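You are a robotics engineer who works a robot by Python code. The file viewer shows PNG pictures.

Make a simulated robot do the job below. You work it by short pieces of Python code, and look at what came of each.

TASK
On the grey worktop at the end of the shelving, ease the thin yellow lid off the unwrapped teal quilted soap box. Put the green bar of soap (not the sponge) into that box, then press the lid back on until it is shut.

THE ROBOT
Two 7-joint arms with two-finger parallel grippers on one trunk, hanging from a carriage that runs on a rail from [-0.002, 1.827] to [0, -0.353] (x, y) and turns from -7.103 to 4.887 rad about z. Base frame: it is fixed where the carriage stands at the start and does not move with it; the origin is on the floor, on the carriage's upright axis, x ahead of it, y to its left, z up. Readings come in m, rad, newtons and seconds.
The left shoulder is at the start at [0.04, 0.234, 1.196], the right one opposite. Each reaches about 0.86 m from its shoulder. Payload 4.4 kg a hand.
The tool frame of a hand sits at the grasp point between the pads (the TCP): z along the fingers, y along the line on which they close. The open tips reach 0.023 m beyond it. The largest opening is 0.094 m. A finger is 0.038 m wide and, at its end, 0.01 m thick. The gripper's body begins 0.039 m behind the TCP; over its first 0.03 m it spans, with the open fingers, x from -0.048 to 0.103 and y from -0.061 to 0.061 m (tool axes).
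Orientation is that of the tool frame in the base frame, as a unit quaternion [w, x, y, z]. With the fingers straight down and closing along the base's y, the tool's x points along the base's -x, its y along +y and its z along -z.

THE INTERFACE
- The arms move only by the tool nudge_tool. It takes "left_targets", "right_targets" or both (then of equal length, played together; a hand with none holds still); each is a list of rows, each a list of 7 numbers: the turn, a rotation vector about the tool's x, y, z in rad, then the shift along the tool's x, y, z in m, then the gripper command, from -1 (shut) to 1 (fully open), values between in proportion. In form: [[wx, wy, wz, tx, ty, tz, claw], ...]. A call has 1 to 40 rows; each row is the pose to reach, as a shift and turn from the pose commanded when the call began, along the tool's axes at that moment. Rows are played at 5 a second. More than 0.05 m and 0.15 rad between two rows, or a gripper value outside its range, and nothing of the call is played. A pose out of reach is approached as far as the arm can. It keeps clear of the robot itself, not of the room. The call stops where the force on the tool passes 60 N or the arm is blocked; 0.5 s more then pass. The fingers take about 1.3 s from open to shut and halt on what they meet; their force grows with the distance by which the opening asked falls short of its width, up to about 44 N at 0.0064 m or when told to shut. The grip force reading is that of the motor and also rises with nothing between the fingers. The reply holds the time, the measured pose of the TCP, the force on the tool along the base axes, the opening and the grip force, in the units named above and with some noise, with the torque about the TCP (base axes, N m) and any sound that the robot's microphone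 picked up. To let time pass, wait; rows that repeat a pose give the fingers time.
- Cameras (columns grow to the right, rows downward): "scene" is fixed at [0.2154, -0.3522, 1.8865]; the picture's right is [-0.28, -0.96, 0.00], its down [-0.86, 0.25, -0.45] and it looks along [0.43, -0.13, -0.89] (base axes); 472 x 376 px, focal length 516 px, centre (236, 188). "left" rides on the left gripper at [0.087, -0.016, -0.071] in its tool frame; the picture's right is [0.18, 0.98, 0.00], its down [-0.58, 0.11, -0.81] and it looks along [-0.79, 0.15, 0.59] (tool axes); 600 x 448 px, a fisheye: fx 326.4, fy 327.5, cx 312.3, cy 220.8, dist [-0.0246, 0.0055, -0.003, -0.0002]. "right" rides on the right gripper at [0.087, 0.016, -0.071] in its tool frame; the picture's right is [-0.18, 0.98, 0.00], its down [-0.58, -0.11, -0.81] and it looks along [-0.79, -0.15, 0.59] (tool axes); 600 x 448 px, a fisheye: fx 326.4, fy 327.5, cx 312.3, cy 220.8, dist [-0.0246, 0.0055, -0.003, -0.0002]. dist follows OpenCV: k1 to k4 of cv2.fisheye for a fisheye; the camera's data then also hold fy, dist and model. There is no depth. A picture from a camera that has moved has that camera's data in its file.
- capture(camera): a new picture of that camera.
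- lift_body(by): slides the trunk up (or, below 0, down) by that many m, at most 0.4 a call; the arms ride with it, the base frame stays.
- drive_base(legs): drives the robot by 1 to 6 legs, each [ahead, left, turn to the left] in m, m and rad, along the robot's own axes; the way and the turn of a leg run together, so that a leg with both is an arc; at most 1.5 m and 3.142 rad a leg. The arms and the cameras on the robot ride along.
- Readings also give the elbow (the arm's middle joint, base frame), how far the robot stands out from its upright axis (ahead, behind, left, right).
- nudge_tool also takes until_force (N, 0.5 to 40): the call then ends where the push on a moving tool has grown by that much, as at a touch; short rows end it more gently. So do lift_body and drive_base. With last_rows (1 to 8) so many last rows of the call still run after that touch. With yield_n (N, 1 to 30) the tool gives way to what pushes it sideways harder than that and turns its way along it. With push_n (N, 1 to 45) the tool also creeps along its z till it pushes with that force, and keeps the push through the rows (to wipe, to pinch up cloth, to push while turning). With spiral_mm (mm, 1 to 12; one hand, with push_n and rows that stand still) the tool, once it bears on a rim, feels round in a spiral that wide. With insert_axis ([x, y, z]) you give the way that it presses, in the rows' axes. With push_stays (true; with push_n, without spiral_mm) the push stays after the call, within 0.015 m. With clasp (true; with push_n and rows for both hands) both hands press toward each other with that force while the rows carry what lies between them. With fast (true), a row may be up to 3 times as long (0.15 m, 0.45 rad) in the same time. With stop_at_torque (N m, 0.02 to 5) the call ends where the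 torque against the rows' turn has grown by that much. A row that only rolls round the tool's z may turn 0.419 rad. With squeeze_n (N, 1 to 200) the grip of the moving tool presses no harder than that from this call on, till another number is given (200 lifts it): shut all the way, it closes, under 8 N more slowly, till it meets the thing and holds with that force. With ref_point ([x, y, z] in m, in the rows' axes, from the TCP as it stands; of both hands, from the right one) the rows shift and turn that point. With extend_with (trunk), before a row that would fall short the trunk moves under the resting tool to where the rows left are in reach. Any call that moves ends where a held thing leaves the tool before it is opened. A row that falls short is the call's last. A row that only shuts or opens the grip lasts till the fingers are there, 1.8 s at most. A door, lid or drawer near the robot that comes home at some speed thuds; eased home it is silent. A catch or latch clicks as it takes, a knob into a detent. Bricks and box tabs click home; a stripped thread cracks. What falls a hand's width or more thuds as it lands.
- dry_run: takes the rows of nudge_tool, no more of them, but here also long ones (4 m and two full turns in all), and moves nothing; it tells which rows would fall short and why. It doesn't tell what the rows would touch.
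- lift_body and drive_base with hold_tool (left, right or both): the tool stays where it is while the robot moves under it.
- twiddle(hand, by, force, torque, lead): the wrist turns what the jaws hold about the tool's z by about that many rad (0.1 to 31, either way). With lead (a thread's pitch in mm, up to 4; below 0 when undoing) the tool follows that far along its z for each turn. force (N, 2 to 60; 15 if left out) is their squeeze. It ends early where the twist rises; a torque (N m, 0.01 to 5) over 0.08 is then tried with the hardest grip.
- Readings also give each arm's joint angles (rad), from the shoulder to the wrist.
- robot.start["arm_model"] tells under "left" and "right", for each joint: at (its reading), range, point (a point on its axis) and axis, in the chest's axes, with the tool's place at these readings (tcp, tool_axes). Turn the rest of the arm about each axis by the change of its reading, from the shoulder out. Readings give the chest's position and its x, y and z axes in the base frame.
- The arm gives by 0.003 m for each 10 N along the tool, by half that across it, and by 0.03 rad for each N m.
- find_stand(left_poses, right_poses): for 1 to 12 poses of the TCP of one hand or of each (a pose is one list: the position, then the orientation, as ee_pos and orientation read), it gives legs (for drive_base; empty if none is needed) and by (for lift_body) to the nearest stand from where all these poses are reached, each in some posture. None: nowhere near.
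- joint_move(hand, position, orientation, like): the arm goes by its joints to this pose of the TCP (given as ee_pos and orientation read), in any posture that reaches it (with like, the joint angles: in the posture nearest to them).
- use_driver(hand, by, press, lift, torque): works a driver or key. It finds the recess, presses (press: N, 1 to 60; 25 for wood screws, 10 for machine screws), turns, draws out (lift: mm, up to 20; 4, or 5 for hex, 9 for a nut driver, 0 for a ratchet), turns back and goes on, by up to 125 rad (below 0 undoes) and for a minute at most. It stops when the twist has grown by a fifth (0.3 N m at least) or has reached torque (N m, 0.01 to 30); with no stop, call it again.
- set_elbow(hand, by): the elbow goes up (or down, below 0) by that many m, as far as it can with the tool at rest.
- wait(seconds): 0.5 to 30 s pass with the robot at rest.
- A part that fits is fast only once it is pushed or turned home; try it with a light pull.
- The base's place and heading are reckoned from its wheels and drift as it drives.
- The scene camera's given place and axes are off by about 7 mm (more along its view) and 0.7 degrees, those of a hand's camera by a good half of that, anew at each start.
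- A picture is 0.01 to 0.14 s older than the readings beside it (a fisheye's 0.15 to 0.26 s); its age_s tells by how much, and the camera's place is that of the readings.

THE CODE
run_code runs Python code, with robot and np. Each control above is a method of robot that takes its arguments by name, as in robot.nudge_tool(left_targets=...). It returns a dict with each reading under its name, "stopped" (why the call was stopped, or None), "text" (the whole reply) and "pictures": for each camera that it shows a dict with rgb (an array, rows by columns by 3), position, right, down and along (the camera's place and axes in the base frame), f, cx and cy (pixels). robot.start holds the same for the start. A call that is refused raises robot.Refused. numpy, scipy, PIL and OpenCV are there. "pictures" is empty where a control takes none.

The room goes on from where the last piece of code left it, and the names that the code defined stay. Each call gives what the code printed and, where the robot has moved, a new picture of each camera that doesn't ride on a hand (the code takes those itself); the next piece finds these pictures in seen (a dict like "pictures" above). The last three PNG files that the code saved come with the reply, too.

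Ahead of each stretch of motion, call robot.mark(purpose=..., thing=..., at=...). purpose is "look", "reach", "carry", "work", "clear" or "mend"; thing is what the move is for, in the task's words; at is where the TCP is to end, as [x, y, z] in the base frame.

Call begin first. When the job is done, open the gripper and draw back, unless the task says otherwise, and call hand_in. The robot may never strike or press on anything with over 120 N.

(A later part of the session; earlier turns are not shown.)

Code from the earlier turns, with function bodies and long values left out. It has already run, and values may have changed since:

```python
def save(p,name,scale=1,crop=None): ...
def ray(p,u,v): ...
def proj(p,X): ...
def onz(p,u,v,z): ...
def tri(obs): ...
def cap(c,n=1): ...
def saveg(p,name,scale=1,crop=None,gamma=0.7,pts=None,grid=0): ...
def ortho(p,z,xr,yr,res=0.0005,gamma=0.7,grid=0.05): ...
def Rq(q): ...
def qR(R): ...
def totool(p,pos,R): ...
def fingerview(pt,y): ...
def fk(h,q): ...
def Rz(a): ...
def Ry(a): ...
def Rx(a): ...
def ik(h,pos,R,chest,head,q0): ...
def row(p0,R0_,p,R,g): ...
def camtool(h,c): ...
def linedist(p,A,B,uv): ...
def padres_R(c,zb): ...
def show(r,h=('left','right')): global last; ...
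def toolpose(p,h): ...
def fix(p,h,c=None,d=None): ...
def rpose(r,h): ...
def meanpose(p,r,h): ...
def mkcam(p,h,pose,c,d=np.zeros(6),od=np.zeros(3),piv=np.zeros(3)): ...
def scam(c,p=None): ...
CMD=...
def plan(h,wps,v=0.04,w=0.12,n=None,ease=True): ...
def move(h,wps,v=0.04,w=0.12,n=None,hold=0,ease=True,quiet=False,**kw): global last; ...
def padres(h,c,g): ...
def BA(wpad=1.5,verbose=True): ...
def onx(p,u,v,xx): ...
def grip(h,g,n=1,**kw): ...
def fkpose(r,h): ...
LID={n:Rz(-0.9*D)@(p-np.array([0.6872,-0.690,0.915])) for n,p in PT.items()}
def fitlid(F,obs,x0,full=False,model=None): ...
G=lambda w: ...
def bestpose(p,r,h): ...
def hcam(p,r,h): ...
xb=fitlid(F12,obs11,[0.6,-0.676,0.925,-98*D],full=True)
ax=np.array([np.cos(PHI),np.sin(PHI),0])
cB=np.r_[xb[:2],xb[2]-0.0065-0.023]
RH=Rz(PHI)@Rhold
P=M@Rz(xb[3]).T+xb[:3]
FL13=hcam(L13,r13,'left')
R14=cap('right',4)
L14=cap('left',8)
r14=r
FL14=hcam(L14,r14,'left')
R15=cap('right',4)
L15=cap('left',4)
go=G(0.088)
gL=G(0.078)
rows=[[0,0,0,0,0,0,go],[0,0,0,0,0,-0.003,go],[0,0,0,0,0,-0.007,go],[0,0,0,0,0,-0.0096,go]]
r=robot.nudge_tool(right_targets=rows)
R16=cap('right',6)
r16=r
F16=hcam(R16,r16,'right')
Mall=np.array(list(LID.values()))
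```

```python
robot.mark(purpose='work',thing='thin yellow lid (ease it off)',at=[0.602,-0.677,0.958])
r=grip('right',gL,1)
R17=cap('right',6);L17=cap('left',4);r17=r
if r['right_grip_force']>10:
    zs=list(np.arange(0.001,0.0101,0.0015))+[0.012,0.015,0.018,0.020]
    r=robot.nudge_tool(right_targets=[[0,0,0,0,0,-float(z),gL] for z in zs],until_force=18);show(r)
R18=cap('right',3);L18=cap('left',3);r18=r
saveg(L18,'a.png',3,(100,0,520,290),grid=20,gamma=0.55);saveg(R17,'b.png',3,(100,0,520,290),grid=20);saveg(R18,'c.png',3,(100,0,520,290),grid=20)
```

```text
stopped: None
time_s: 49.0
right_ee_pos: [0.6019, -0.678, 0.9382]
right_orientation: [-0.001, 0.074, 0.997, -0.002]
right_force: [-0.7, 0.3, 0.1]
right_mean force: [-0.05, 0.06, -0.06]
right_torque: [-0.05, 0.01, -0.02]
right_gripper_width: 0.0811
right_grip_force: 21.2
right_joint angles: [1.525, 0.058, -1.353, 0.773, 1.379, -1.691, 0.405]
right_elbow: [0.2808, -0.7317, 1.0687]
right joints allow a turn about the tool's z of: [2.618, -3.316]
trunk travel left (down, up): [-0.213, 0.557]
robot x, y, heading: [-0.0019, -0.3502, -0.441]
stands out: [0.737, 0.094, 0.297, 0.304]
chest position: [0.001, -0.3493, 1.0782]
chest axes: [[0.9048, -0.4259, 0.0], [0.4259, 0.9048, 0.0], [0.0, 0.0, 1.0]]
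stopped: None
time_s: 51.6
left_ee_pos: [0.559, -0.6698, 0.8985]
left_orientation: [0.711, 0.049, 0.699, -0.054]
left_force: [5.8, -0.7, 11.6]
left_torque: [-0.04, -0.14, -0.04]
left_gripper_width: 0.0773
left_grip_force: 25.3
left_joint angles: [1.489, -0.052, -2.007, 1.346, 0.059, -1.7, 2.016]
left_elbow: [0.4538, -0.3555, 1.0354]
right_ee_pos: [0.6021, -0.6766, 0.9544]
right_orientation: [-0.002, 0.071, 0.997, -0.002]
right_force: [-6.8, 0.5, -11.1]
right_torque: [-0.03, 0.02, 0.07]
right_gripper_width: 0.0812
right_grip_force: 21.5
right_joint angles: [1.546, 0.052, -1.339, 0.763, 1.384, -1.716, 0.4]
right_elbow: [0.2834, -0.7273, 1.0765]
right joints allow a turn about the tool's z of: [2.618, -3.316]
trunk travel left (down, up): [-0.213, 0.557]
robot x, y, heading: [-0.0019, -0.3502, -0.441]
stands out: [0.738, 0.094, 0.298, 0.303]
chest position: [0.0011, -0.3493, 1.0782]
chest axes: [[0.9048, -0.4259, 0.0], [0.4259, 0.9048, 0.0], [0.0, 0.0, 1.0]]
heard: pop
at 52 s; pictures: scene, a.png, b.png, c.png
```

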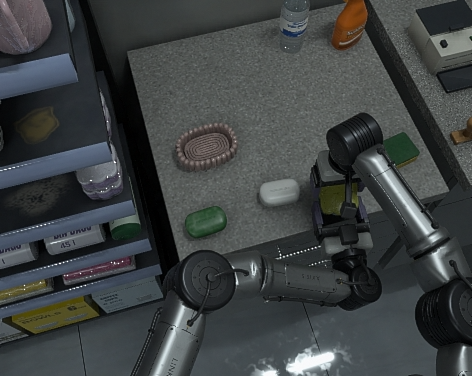

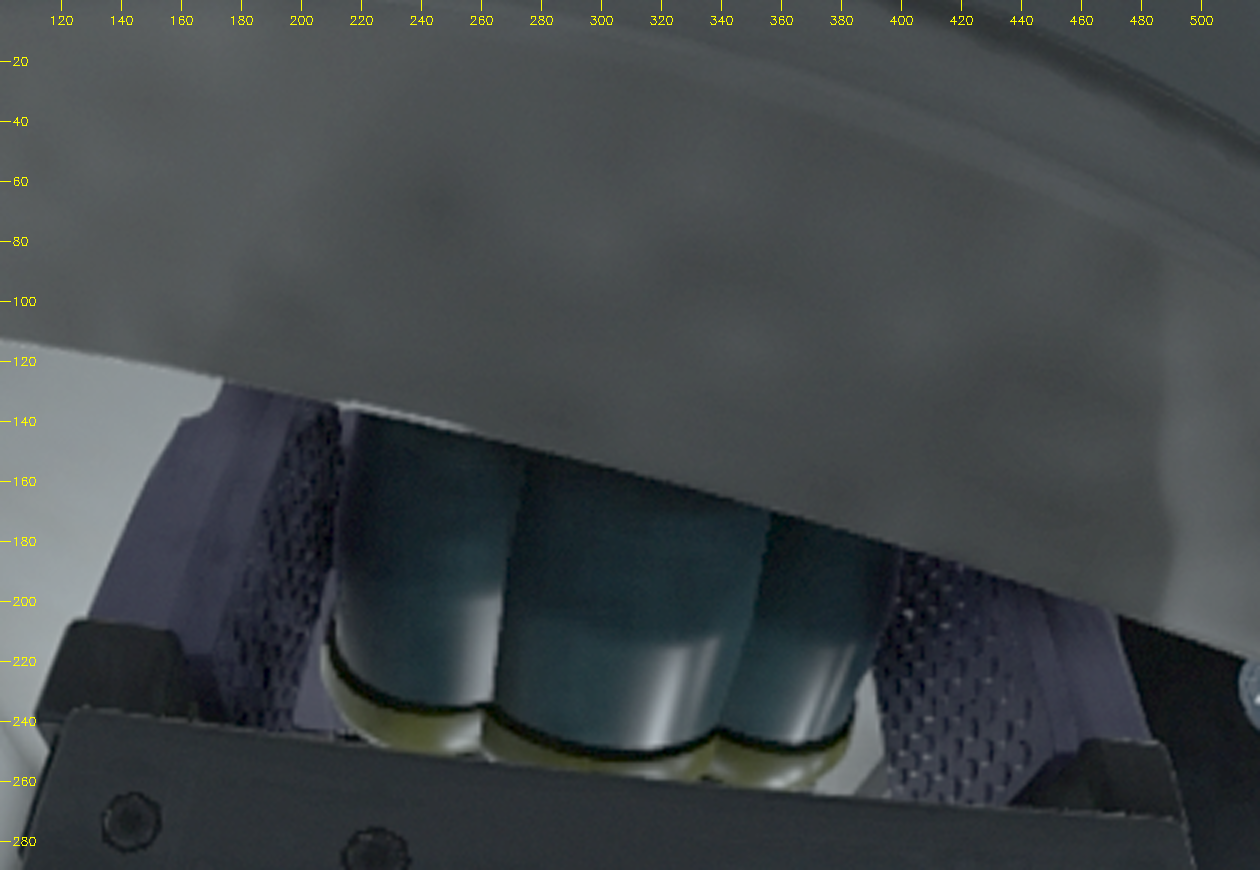

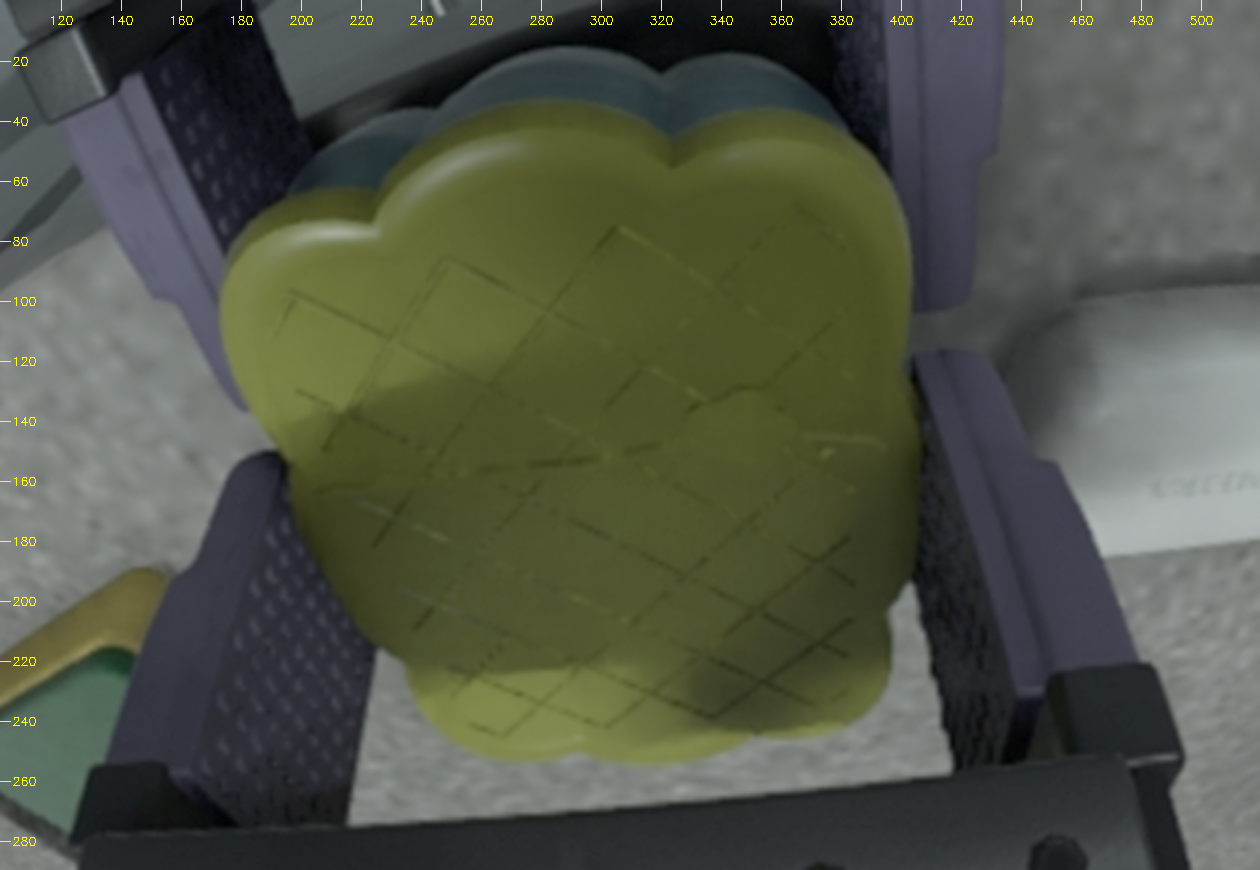

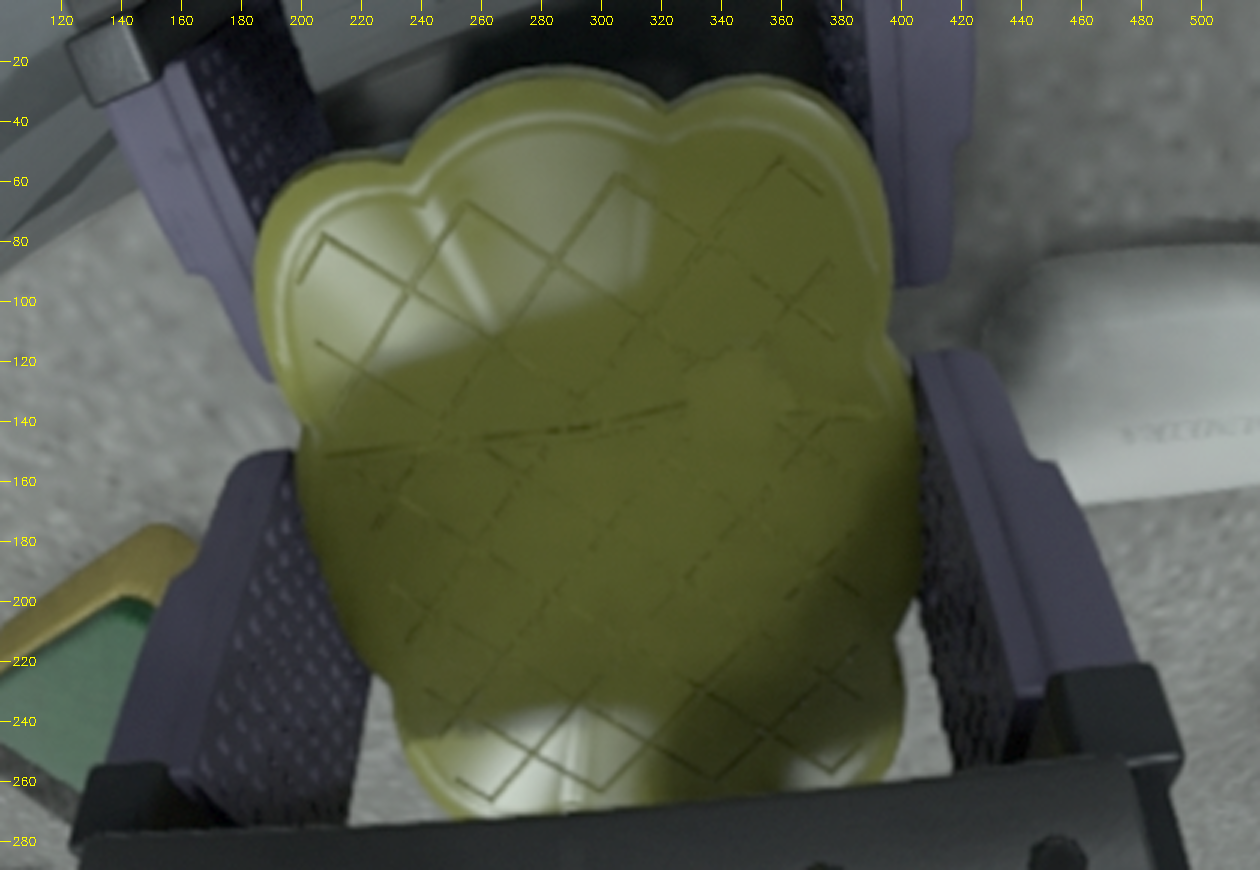

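```python
robot.mark(purpose='mend',thing='thin yellow lid (level the box again, grip the lid only)',at=[0.602,-0.677,0.938])
zs=[0.002,0.006,0.010,0.014,0.017,0.019,0.020]
r=robot.nudge_tool(right_targets=[[0,0,0,0,0,float(z),gL] for z in zs]);show(r)
R19=cap('right',6);L19=cap('left',3);r19=r
saveg(L19,'a.png',3,(100,0,520,290),grid=20,gamma=0.55);saveg(R19,'b.png',5,(160,0,460,270),grid=10)
```

```text
stopped: None
time_s: 53.5
left_ee_pos: [0.5584, -0.6707, 0.8916]
left_orientation: [0.701, 0.053, 0.709, -0.052]
left_force: [1.6, 0.4, -7.0]
left_torque: [0.02, 0.25, -0.01]
left_gripper_width: 0.0773
left_grip_force: 25.5
left_joint angles: [1.48, -0.052, -2.004, 1.347, 0.073, -1.693, 2.012]
left_elbow: [0.4512, -0.3549, 1.0291]
right_ee_pos: [0.6027, -0.6756, 0.9415]
right_orientation: [-0.002, 0.071, 0.997, -0.003]
right_force: [-1.9, -0.9, 5.4]
right_torque: [-0.02, 0.13, 0.06]
right_gripper_width: 0.0811
right_grip_force: 20.0
right_joint angles: [1.527, 0.052, -1.339, 0.764, 1.37, -1.702, 0.398]
right_elbow: [0.2782, -0.7268, 1.0675]
right joints allow a turn about the tool's z of: [2.618, -3.316]
trunk travel left (down, up): [-0.213, 0.557]
robot x, y, heading: [-0.0019, -0.3502, -0.441]
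stands out: [0.738, 0.094, 0.298, 0.303]
chest position: [0.0011, -0.3492, 1.0782]
chest axes: [[0.9048, -0.4259, 0.0], [0.4259, 0.9048, 0.0001], [0.0, -0.0001, 1.0]]
at 53 s; pictures: scene, a.png, b.png
```

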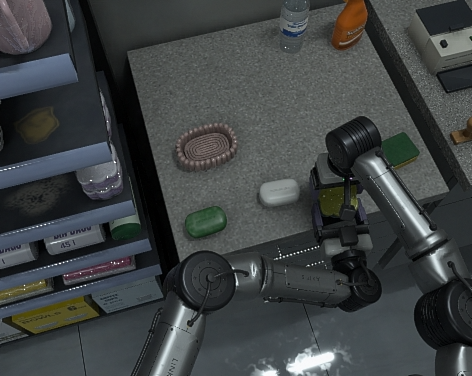

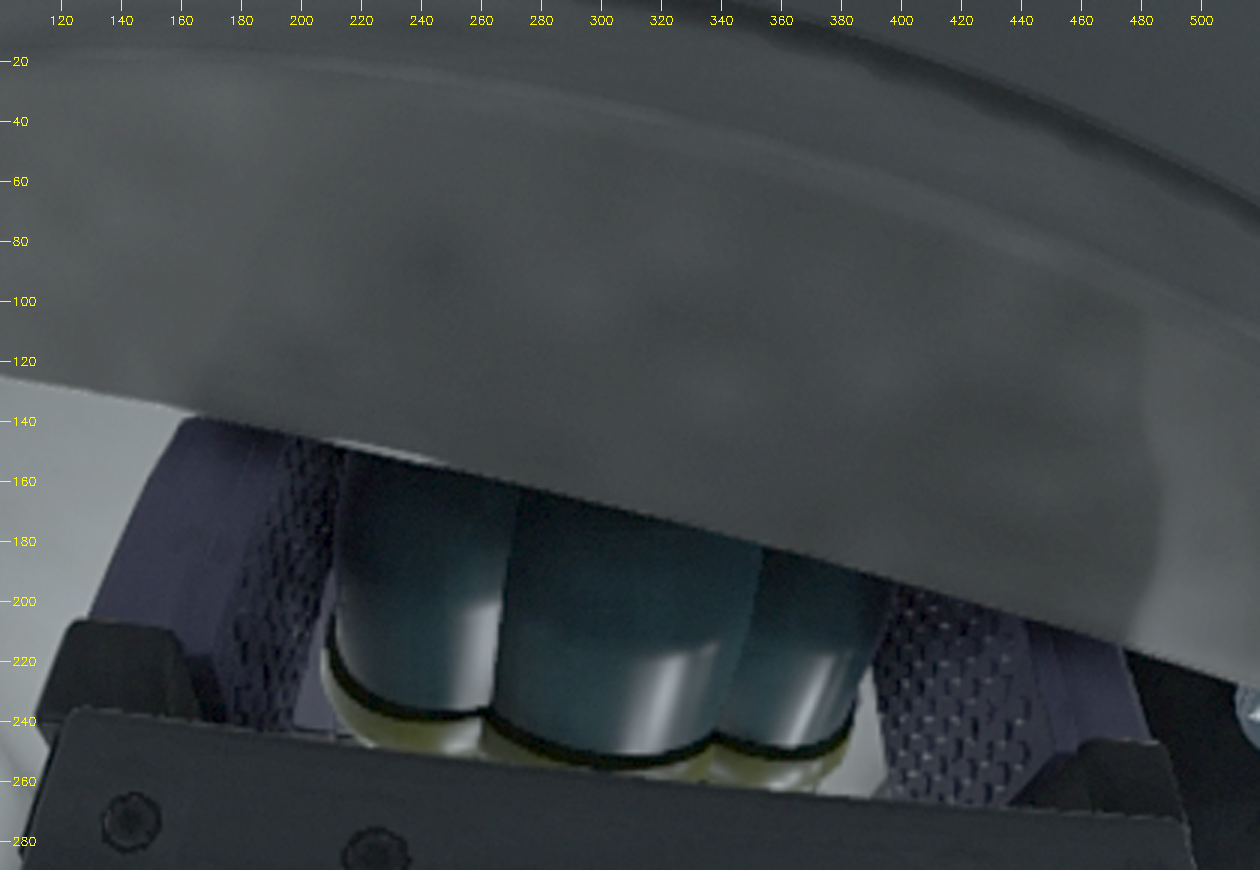

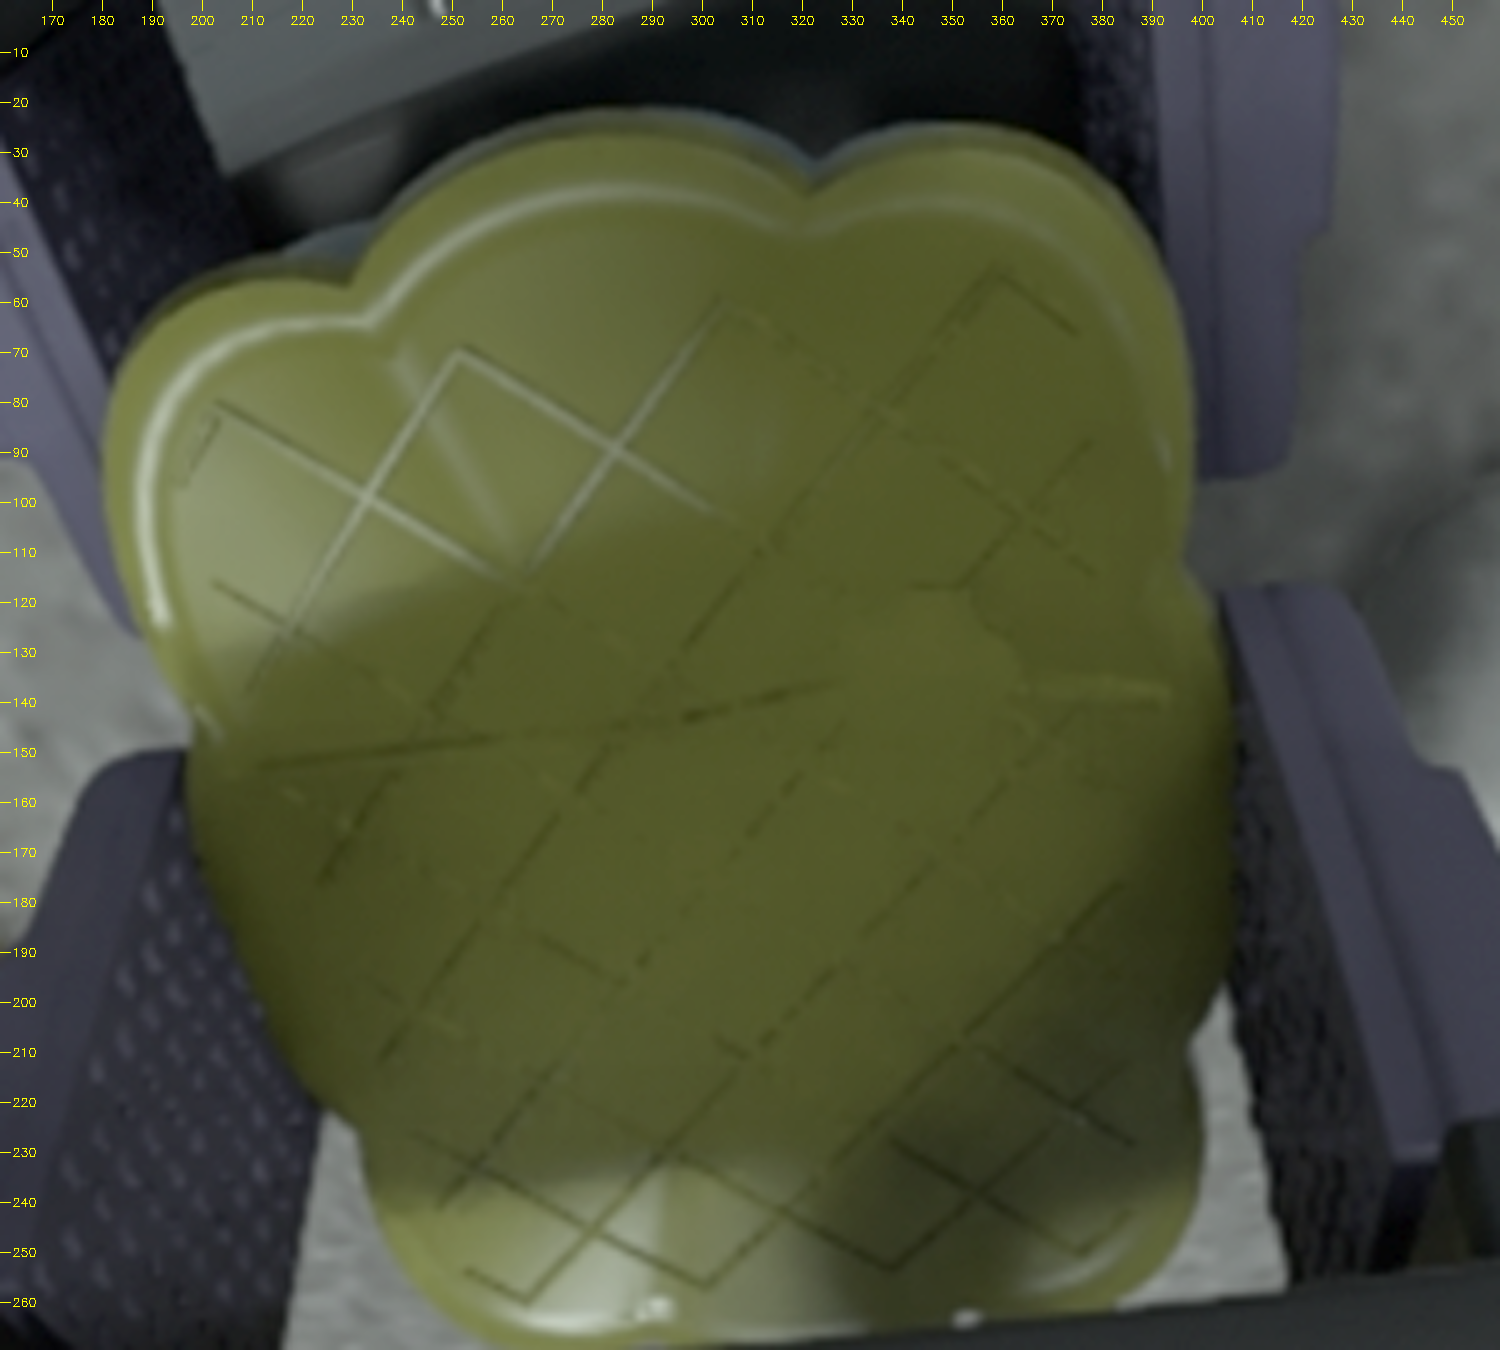

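```python
F17=hcam(R17,r17,'right');F18=hcam(R18,r18,'right');F19=hcam(R19,r19,'right')
t3=lambda x,y:(100+(x+.5)/3-.5,(y+.5)/3-.5)
t5=lambda x,y:(160+(x+.5)/5-.5,(y+.5)/5-.5)
x17=fitlid(F17,dict(q1=t3(290,290),q2=t3(446,256),q3=t3(617,227),q4=t3(793,202),q5=t3(503,735),n6=t3(405,661),n2=t3(887,612),n5=t3(288,459),n8=t3(577,752),n4=t3(754,735),n7=t3(376,224)),xb[:4],full=True)
x18=fitlid(F18,dict(q1=t3(324,234),q2=t3(465,202),q3=t3(617,174),q4=t3(781,158),q5=t3(492,800),n6=t3(391,685),n2=t3(895,635),n5=t3(302,425),n1=t3(887,335),n3=t3(666,112),n7=t3(402,165)),xb[:4],full=True)
x19=fitlid(F19,dict(q1=t5(215,401),q2=t5(459,348),q3=t5(720,297),q4=t5(997,271),q5=t5(527,1303),n6=t5(358,1130),n2=t5(1189,1045),n5=t5(192,718),n1=t5(1184,565),n3=t5(808,193),n7=t5(347,284)),xb[:4],full=True)
for rr,RR in((r17,R17),(r18,R18),(r19,R19)): print(bestpose(RR,rr,'right')[0])
S19=cap('scene',8);saveg(S19,'a.png',10,(290,150,390,250),grid=10)
```

```text
pos [ 0.6014 -0.6775  0.9241] deg [-98.3634  -0.1956  -0.2992] res [ 0.7  0.7  0.3 -0.   0.1 -0.  -0.   0.7  0.4  0.4 -0.6  0.8  0.2 -0.
  0.4 -0.5 -0.1 -0.5 -0.2 -0.5 -1.2 -1. ]
pos [ 0.5991 -0.6761  0.9408] deg [-97.9963  17.4567  -0.1932] res [-0.2  2.4  0.4  0.8  1.2  0.2 -0.4 -0.3  0.4 -1.5  0.3  1.4  1.3  0.3
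 -0.8 -1.1 -2.3  1.5  0.1 -0.6  0.1 -3.1]
pos [ 0.5994 -0.6762  0.9288] deg [-97.7497  12.2778  -0.1628] res [ 0.3  2.5  0.2  0.4  1.2  0.4  0.9 -1.   0.3 -1.2 -0.1  1.   1.2  0.1
 -0.7 -0.9 -2.7  1.5 -0.6 -0.6 -0.  -2.1]
[ 0.6015 -0.6771  0.9381]
[ 0.6016 -0.6764  0.9544]
[ 0.6022 -0.6764  0.9422]
at 53 s; pictures: a.png
```

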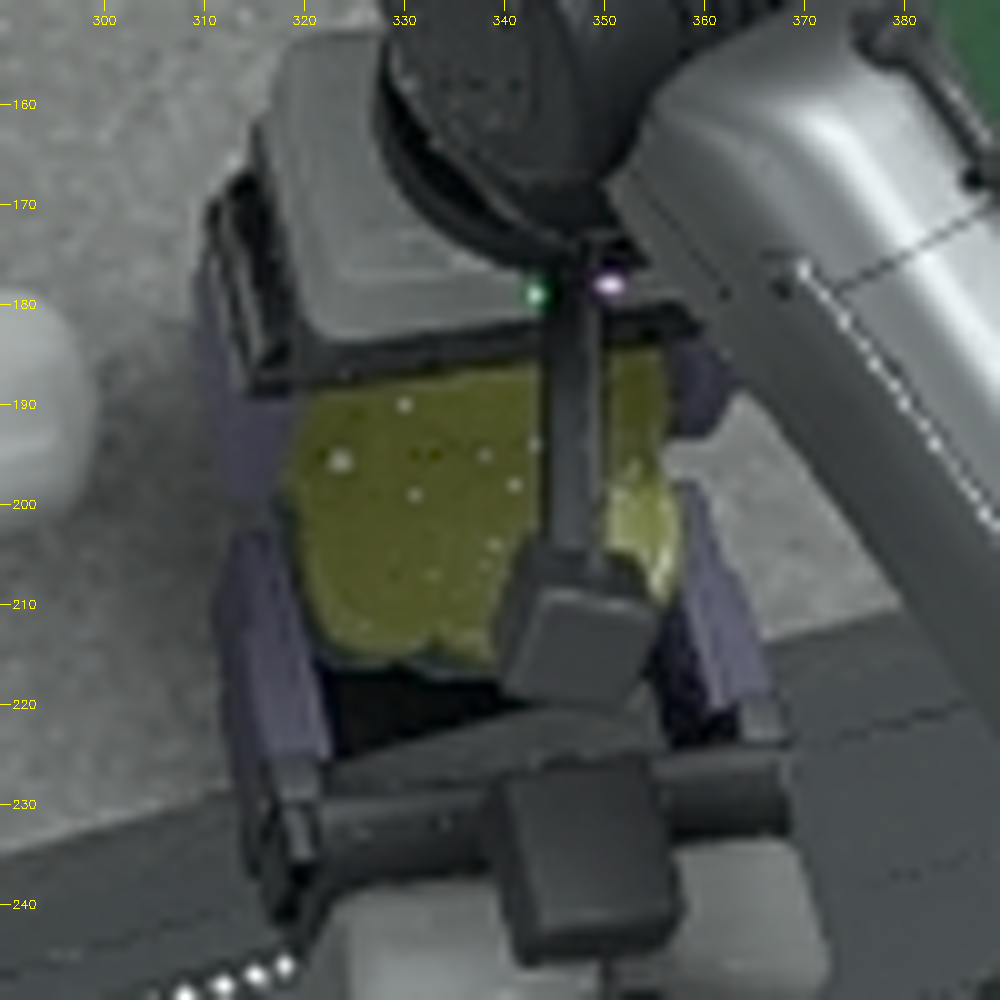

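```python
robot.mark(purpose='mend',thing='teal soap box (stand it level on the worktop)',at=[0.602,-0.677,0.928])
r=robot.nudge_tool(right_targets=[[0,0,0,0,0,z,gL] for z in(0.002,0.004,0.0058)]);show(r)
r=grip('left',1,1);print(r['right_ee_pos'],r['right_force'],r['right_grip_force'])
r=robot.nudge_tool(right_targets=[[0,0,0,0,0,z,gL] for z in(0.0015,0.003,0.0042)]);show(r)
CMD['right'][0]=CMD['right'][0]+CMD['right'][1]@[0,0,0.010];CMD['right'][2]=gL;print(CMD['right'])
R20=cap('right',6);L20=cap('left',3);r20=r;F20=hcam(R20,r20,'right');print(bestpose(R20,r20,'right'))
saveg(L20,'a.png',3,(100,0,520,290),grid=20,gamma=0.55);saveg(R20,'b.png',5,(160,0,460,270),grid=10,pts=[proj(F20,Mall@Rz(x17[3]).T+np.r_[x17[:2],0.915])])
```

```text
stopped: None
time_s: 54.4
left_ee_pos: [0.5557, -0.6706, 0.8919]
left_orientation: [0.702, 0.052, 0.708, -0.052]
left_force: [0.7, 1.4, -7.5]
left_torque: [-0.03, 0.24, 0.03]
left_gripper_width: 0.0771
left_grip_force: 25.0
left_joint angles: [1.48, -0.052, -2.004, 1.349, 0.072, -1.696, 2.014]
left_elbow: [0.4512, -0.3549, 1.0291]
right_ee_pos: [0.6026, -0.6774, 0.9383]
right_orientation: [0.001, 0.072, 0.997, -0.002]
right_force: [0.1, -1.8, 7.4]
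right_torque: [-0.01, 0.1, 0.03]
right_gripper_width: 0.0811
right_grip_force: 20.5
right_joint angles: [1.52, 0.052, -1.34, 0.766, 1.365, -1.693, 0.398]
right_elbow: [0.2816, -0.7302, 1.064]
right joints allow a turn about the tool's z of: [2.618, -3.316]
trunk travel left (down, up): [-0.213, 0.557]
robot x, y, heading: [-0.0019, -0.3502, -0.441]
stands out: [0.738, 0.094, 0.297, 0.303]
chest position: [0.001, -0.3493, 1.0782]
chest axes: [[0.9048, -0.4259, -0.0001], [0.4259, 0.9048, 0.0], [0.0001, 0.0, 1.0]]
stopped: None
time_s: 55.2
left_ee_pos: [0.5566, -0.6709, 0.8944]
left_orientation: [0.705, 0.051, 0.705, -0.053]
left_force: [0.0, -0.5, -0.2]
left_mean force: [-0.04, 0.3, -3.6]
left_torque: [-0.02, 0.01, 0.01]
left_gripper_width: 0.0941
left_grip_force: 0.0
left_joint angles: [1.482, -0.054, -2.005, 1.349, 0.066, -1.7, 2.016]
left_elbow: [0.4492, -0.3546, 1.0324]
left joints allow a turn about the tool's z of: [5.411, -1.745]
trunk travel left (down, up): [-0.213, 0.557]
robot x, y, heading: [-0.0019, -0.3502, -0.441]
stands out: [0.738, 0.094, 0.297, 0.304]
chest position: [0.001, -0.3493, 1.0782]
chest axes: [[0.9048, -0.4259, -0.0001], [0.4259, 0.9048, 0.0], [0.0001, 0.0, 1.0]]
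[0.603, -0.6774, 0.9316] [-0.8, 0.2, 0.8] 20.8
stopped: None
time_s: 56.1
left_ee_pos: [0.5566, -0.6704, 0.893]
left_orientation: [0.705, 0.052, 0.705, -0.053]
left_force: [0.0, -0.4, -0.5]
left_torque: [0.0, 0.0, -0.02]
left_gripper_width: 0.0941
left_grip_force: 0.2
left_joint angles: [1.482, -0.054, -2.005, 1.349, 0.066, -1.7, 2.016]
left_elbow: [0.4492, -0.3546, 1.0324]
right_ee_pos: [0.6014, -0.6765, 0.9285]
right_orientation: [0.0, 0.073, 0.997, -0.003]
right_force: [-0.3, -1.2, 2.1]
right_torque: [-0.07, -0.02, -0.01]
right_gripper_width: 0.0811
right_grip_force: 20.3
right_joint angles: [1.508, 0.056, -1.342, 0.771, 1.36, -1.682, 0.403]
right_elbow: [0.2824, -0.729, 1.0626]
right joints allow a turn about the tool's z of: [2.618, -3.316]
trunk travel left (down, up): [-0.213, 0.557]
robot x, y, heading: [-0.0019, -0.3502, -0.441]
stands out: [0.738, 0.094, 0.297, 0.304]
chest position: [0.0011, -0.3494, 1.0782]
chest axes: [[0.9048, -0.4259, 0.0001], [0.4259, 0.9048, 0.0], [0.0, 0.0001, 1.0]]
[array([ 0.6019, -0.6768,  0.9278]), array([[-0.9893,  0.1456, -0.002 ],
       [ 0.1456,  0.9893, -0.0024],
       [ 0.0016, -0.0027, -1.    ]]), 0.6560509554140126]
(array([ 0.602 , -0.6771,  0.9294]), array([[-0.9892,  0.1465, -0.0001],
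       [ 0.1465,  0.9892, -0.0056],
       [-0.0007, -0.0056, -1.    ]]))
at 56 s; pictures: scene, a.png, b.png
```

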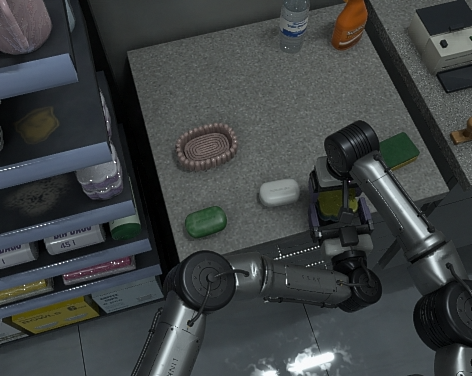

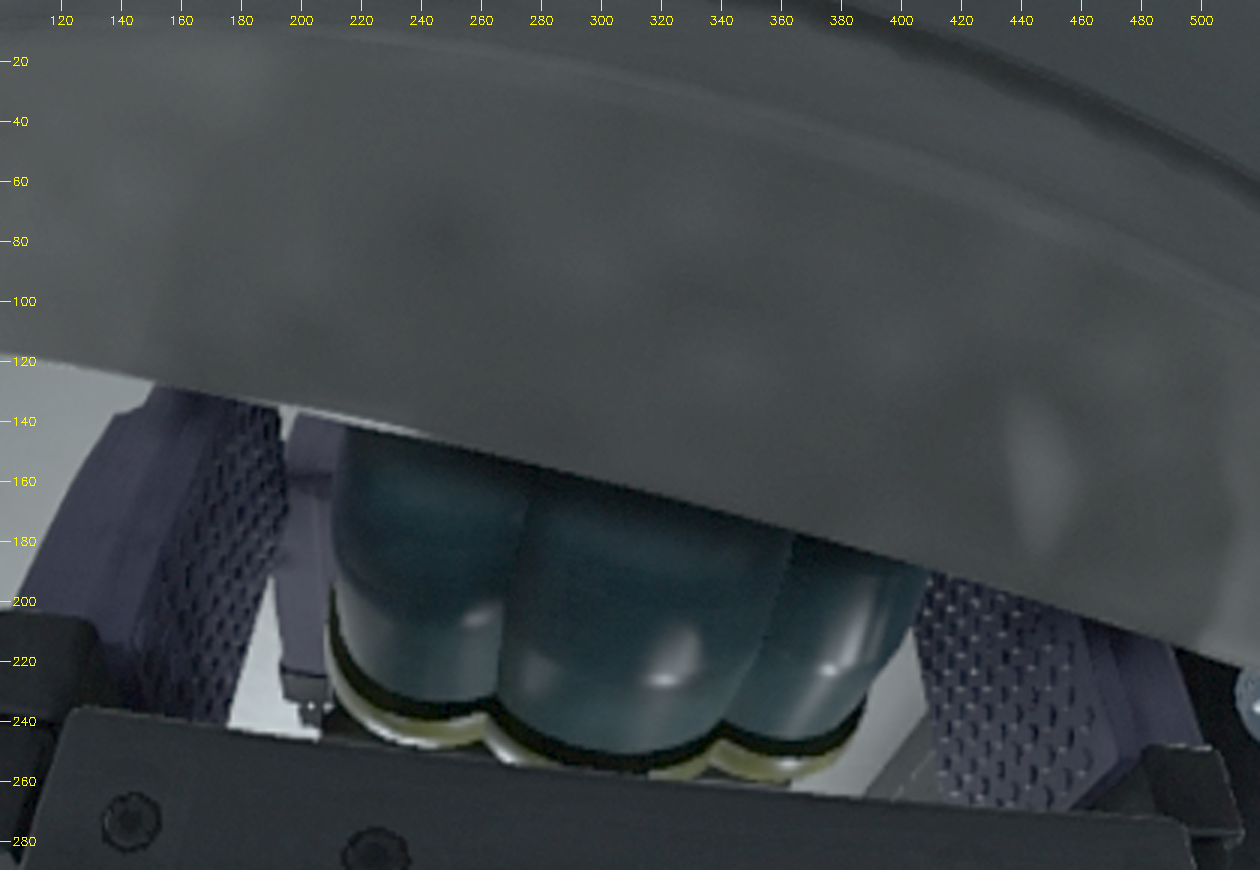

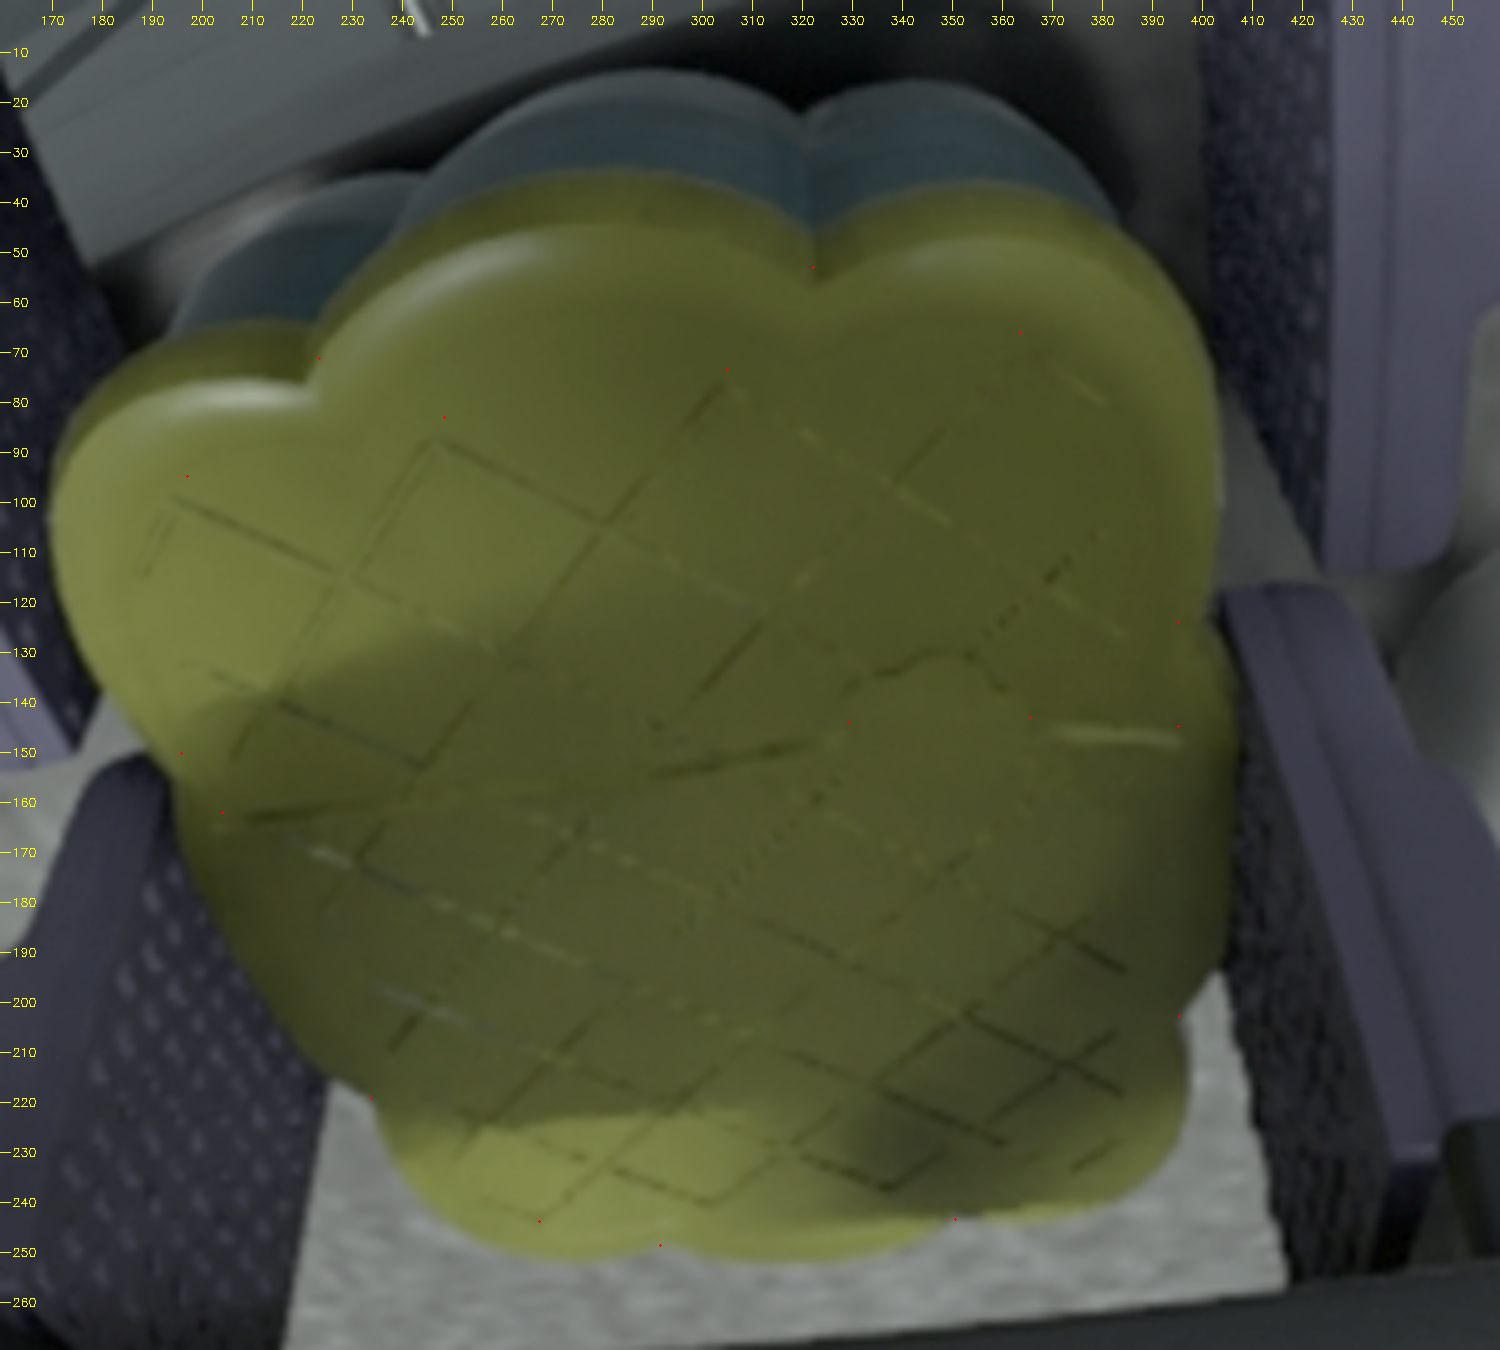

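```python
robot.mark(purpose='mend',thing='thin yellow lid (grip the lid only)',at=[0.602,-0.677,0.932])
r=robot.nudge_tool(right_targets=[[0,0,0,0,0,0,go],[0,0,0,0,0,-0.002,go],[0,0,0,0,0,-0.0044,go]]);show(r,('right',))
CMD['right'][0]=CMD['right'][0]+CMD['right'][1]@[0,0,-0.0044];CMD['right'][2]=go
R21=cap('right',8);L21=cap('left',4);r21=r;F21=hcam(R21,r21,'right');print(bestpose(R21,r21,'right'))
saveg(L21,'a.png',3,(100,0,520,290),grid=20,gamma=0.55);saveg(R21,'b.png',5,(160,0,460,270),grid=10,pts=[proj(F21,Mall@Rz(x17[3]).T+np.r_[x17[:2],0.915])])
```

```text
stopped: None
time_s: 57.4
right_ee_pos: [0.6017, -0.6777, 0.9314]
right_orientation: [0.0, 0.073, 0.997, -0.003]
right_force: [-1.0, 0.9, 0.3]
right_torque: [0.0, 0.0, -0.01]
right_gripper_width: 0.0879
right_grip_force: 0.0
right_joint angles: [1.511, 0.056, -1.34, 0.775, 1.36, -1.688, 0.405]
right_elbow: [0.2814, -0.7299, 1.0623]
right joints allow a turn about the tool's z of: [2.618, -3.316]
trunk travel left (down, up): [-0.213, 0.557]
robot x, y, heading: [-0.0019, -0.3502, -0.441]
stands out: [0.738, 0.094, 0.297, 0.305]
chest position: [0.0011, -0.3494, 1.0782]
chest axes: [[0.9048, -0.4259, 0.0001], [0.4259, 0.9048, 0.0], [0.0, 0.0001, 1.0]]
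(array([ 0.6019, -0.6768,  0.9321]), array([[-0.9893,  0.1459, -0.0004],
       [ 0.1459,  0.9893, -0.0057],
       [-0.0004, -0.0057, -1.    ]]))
at 57 s; pictures: scene, a.png, b.png
```

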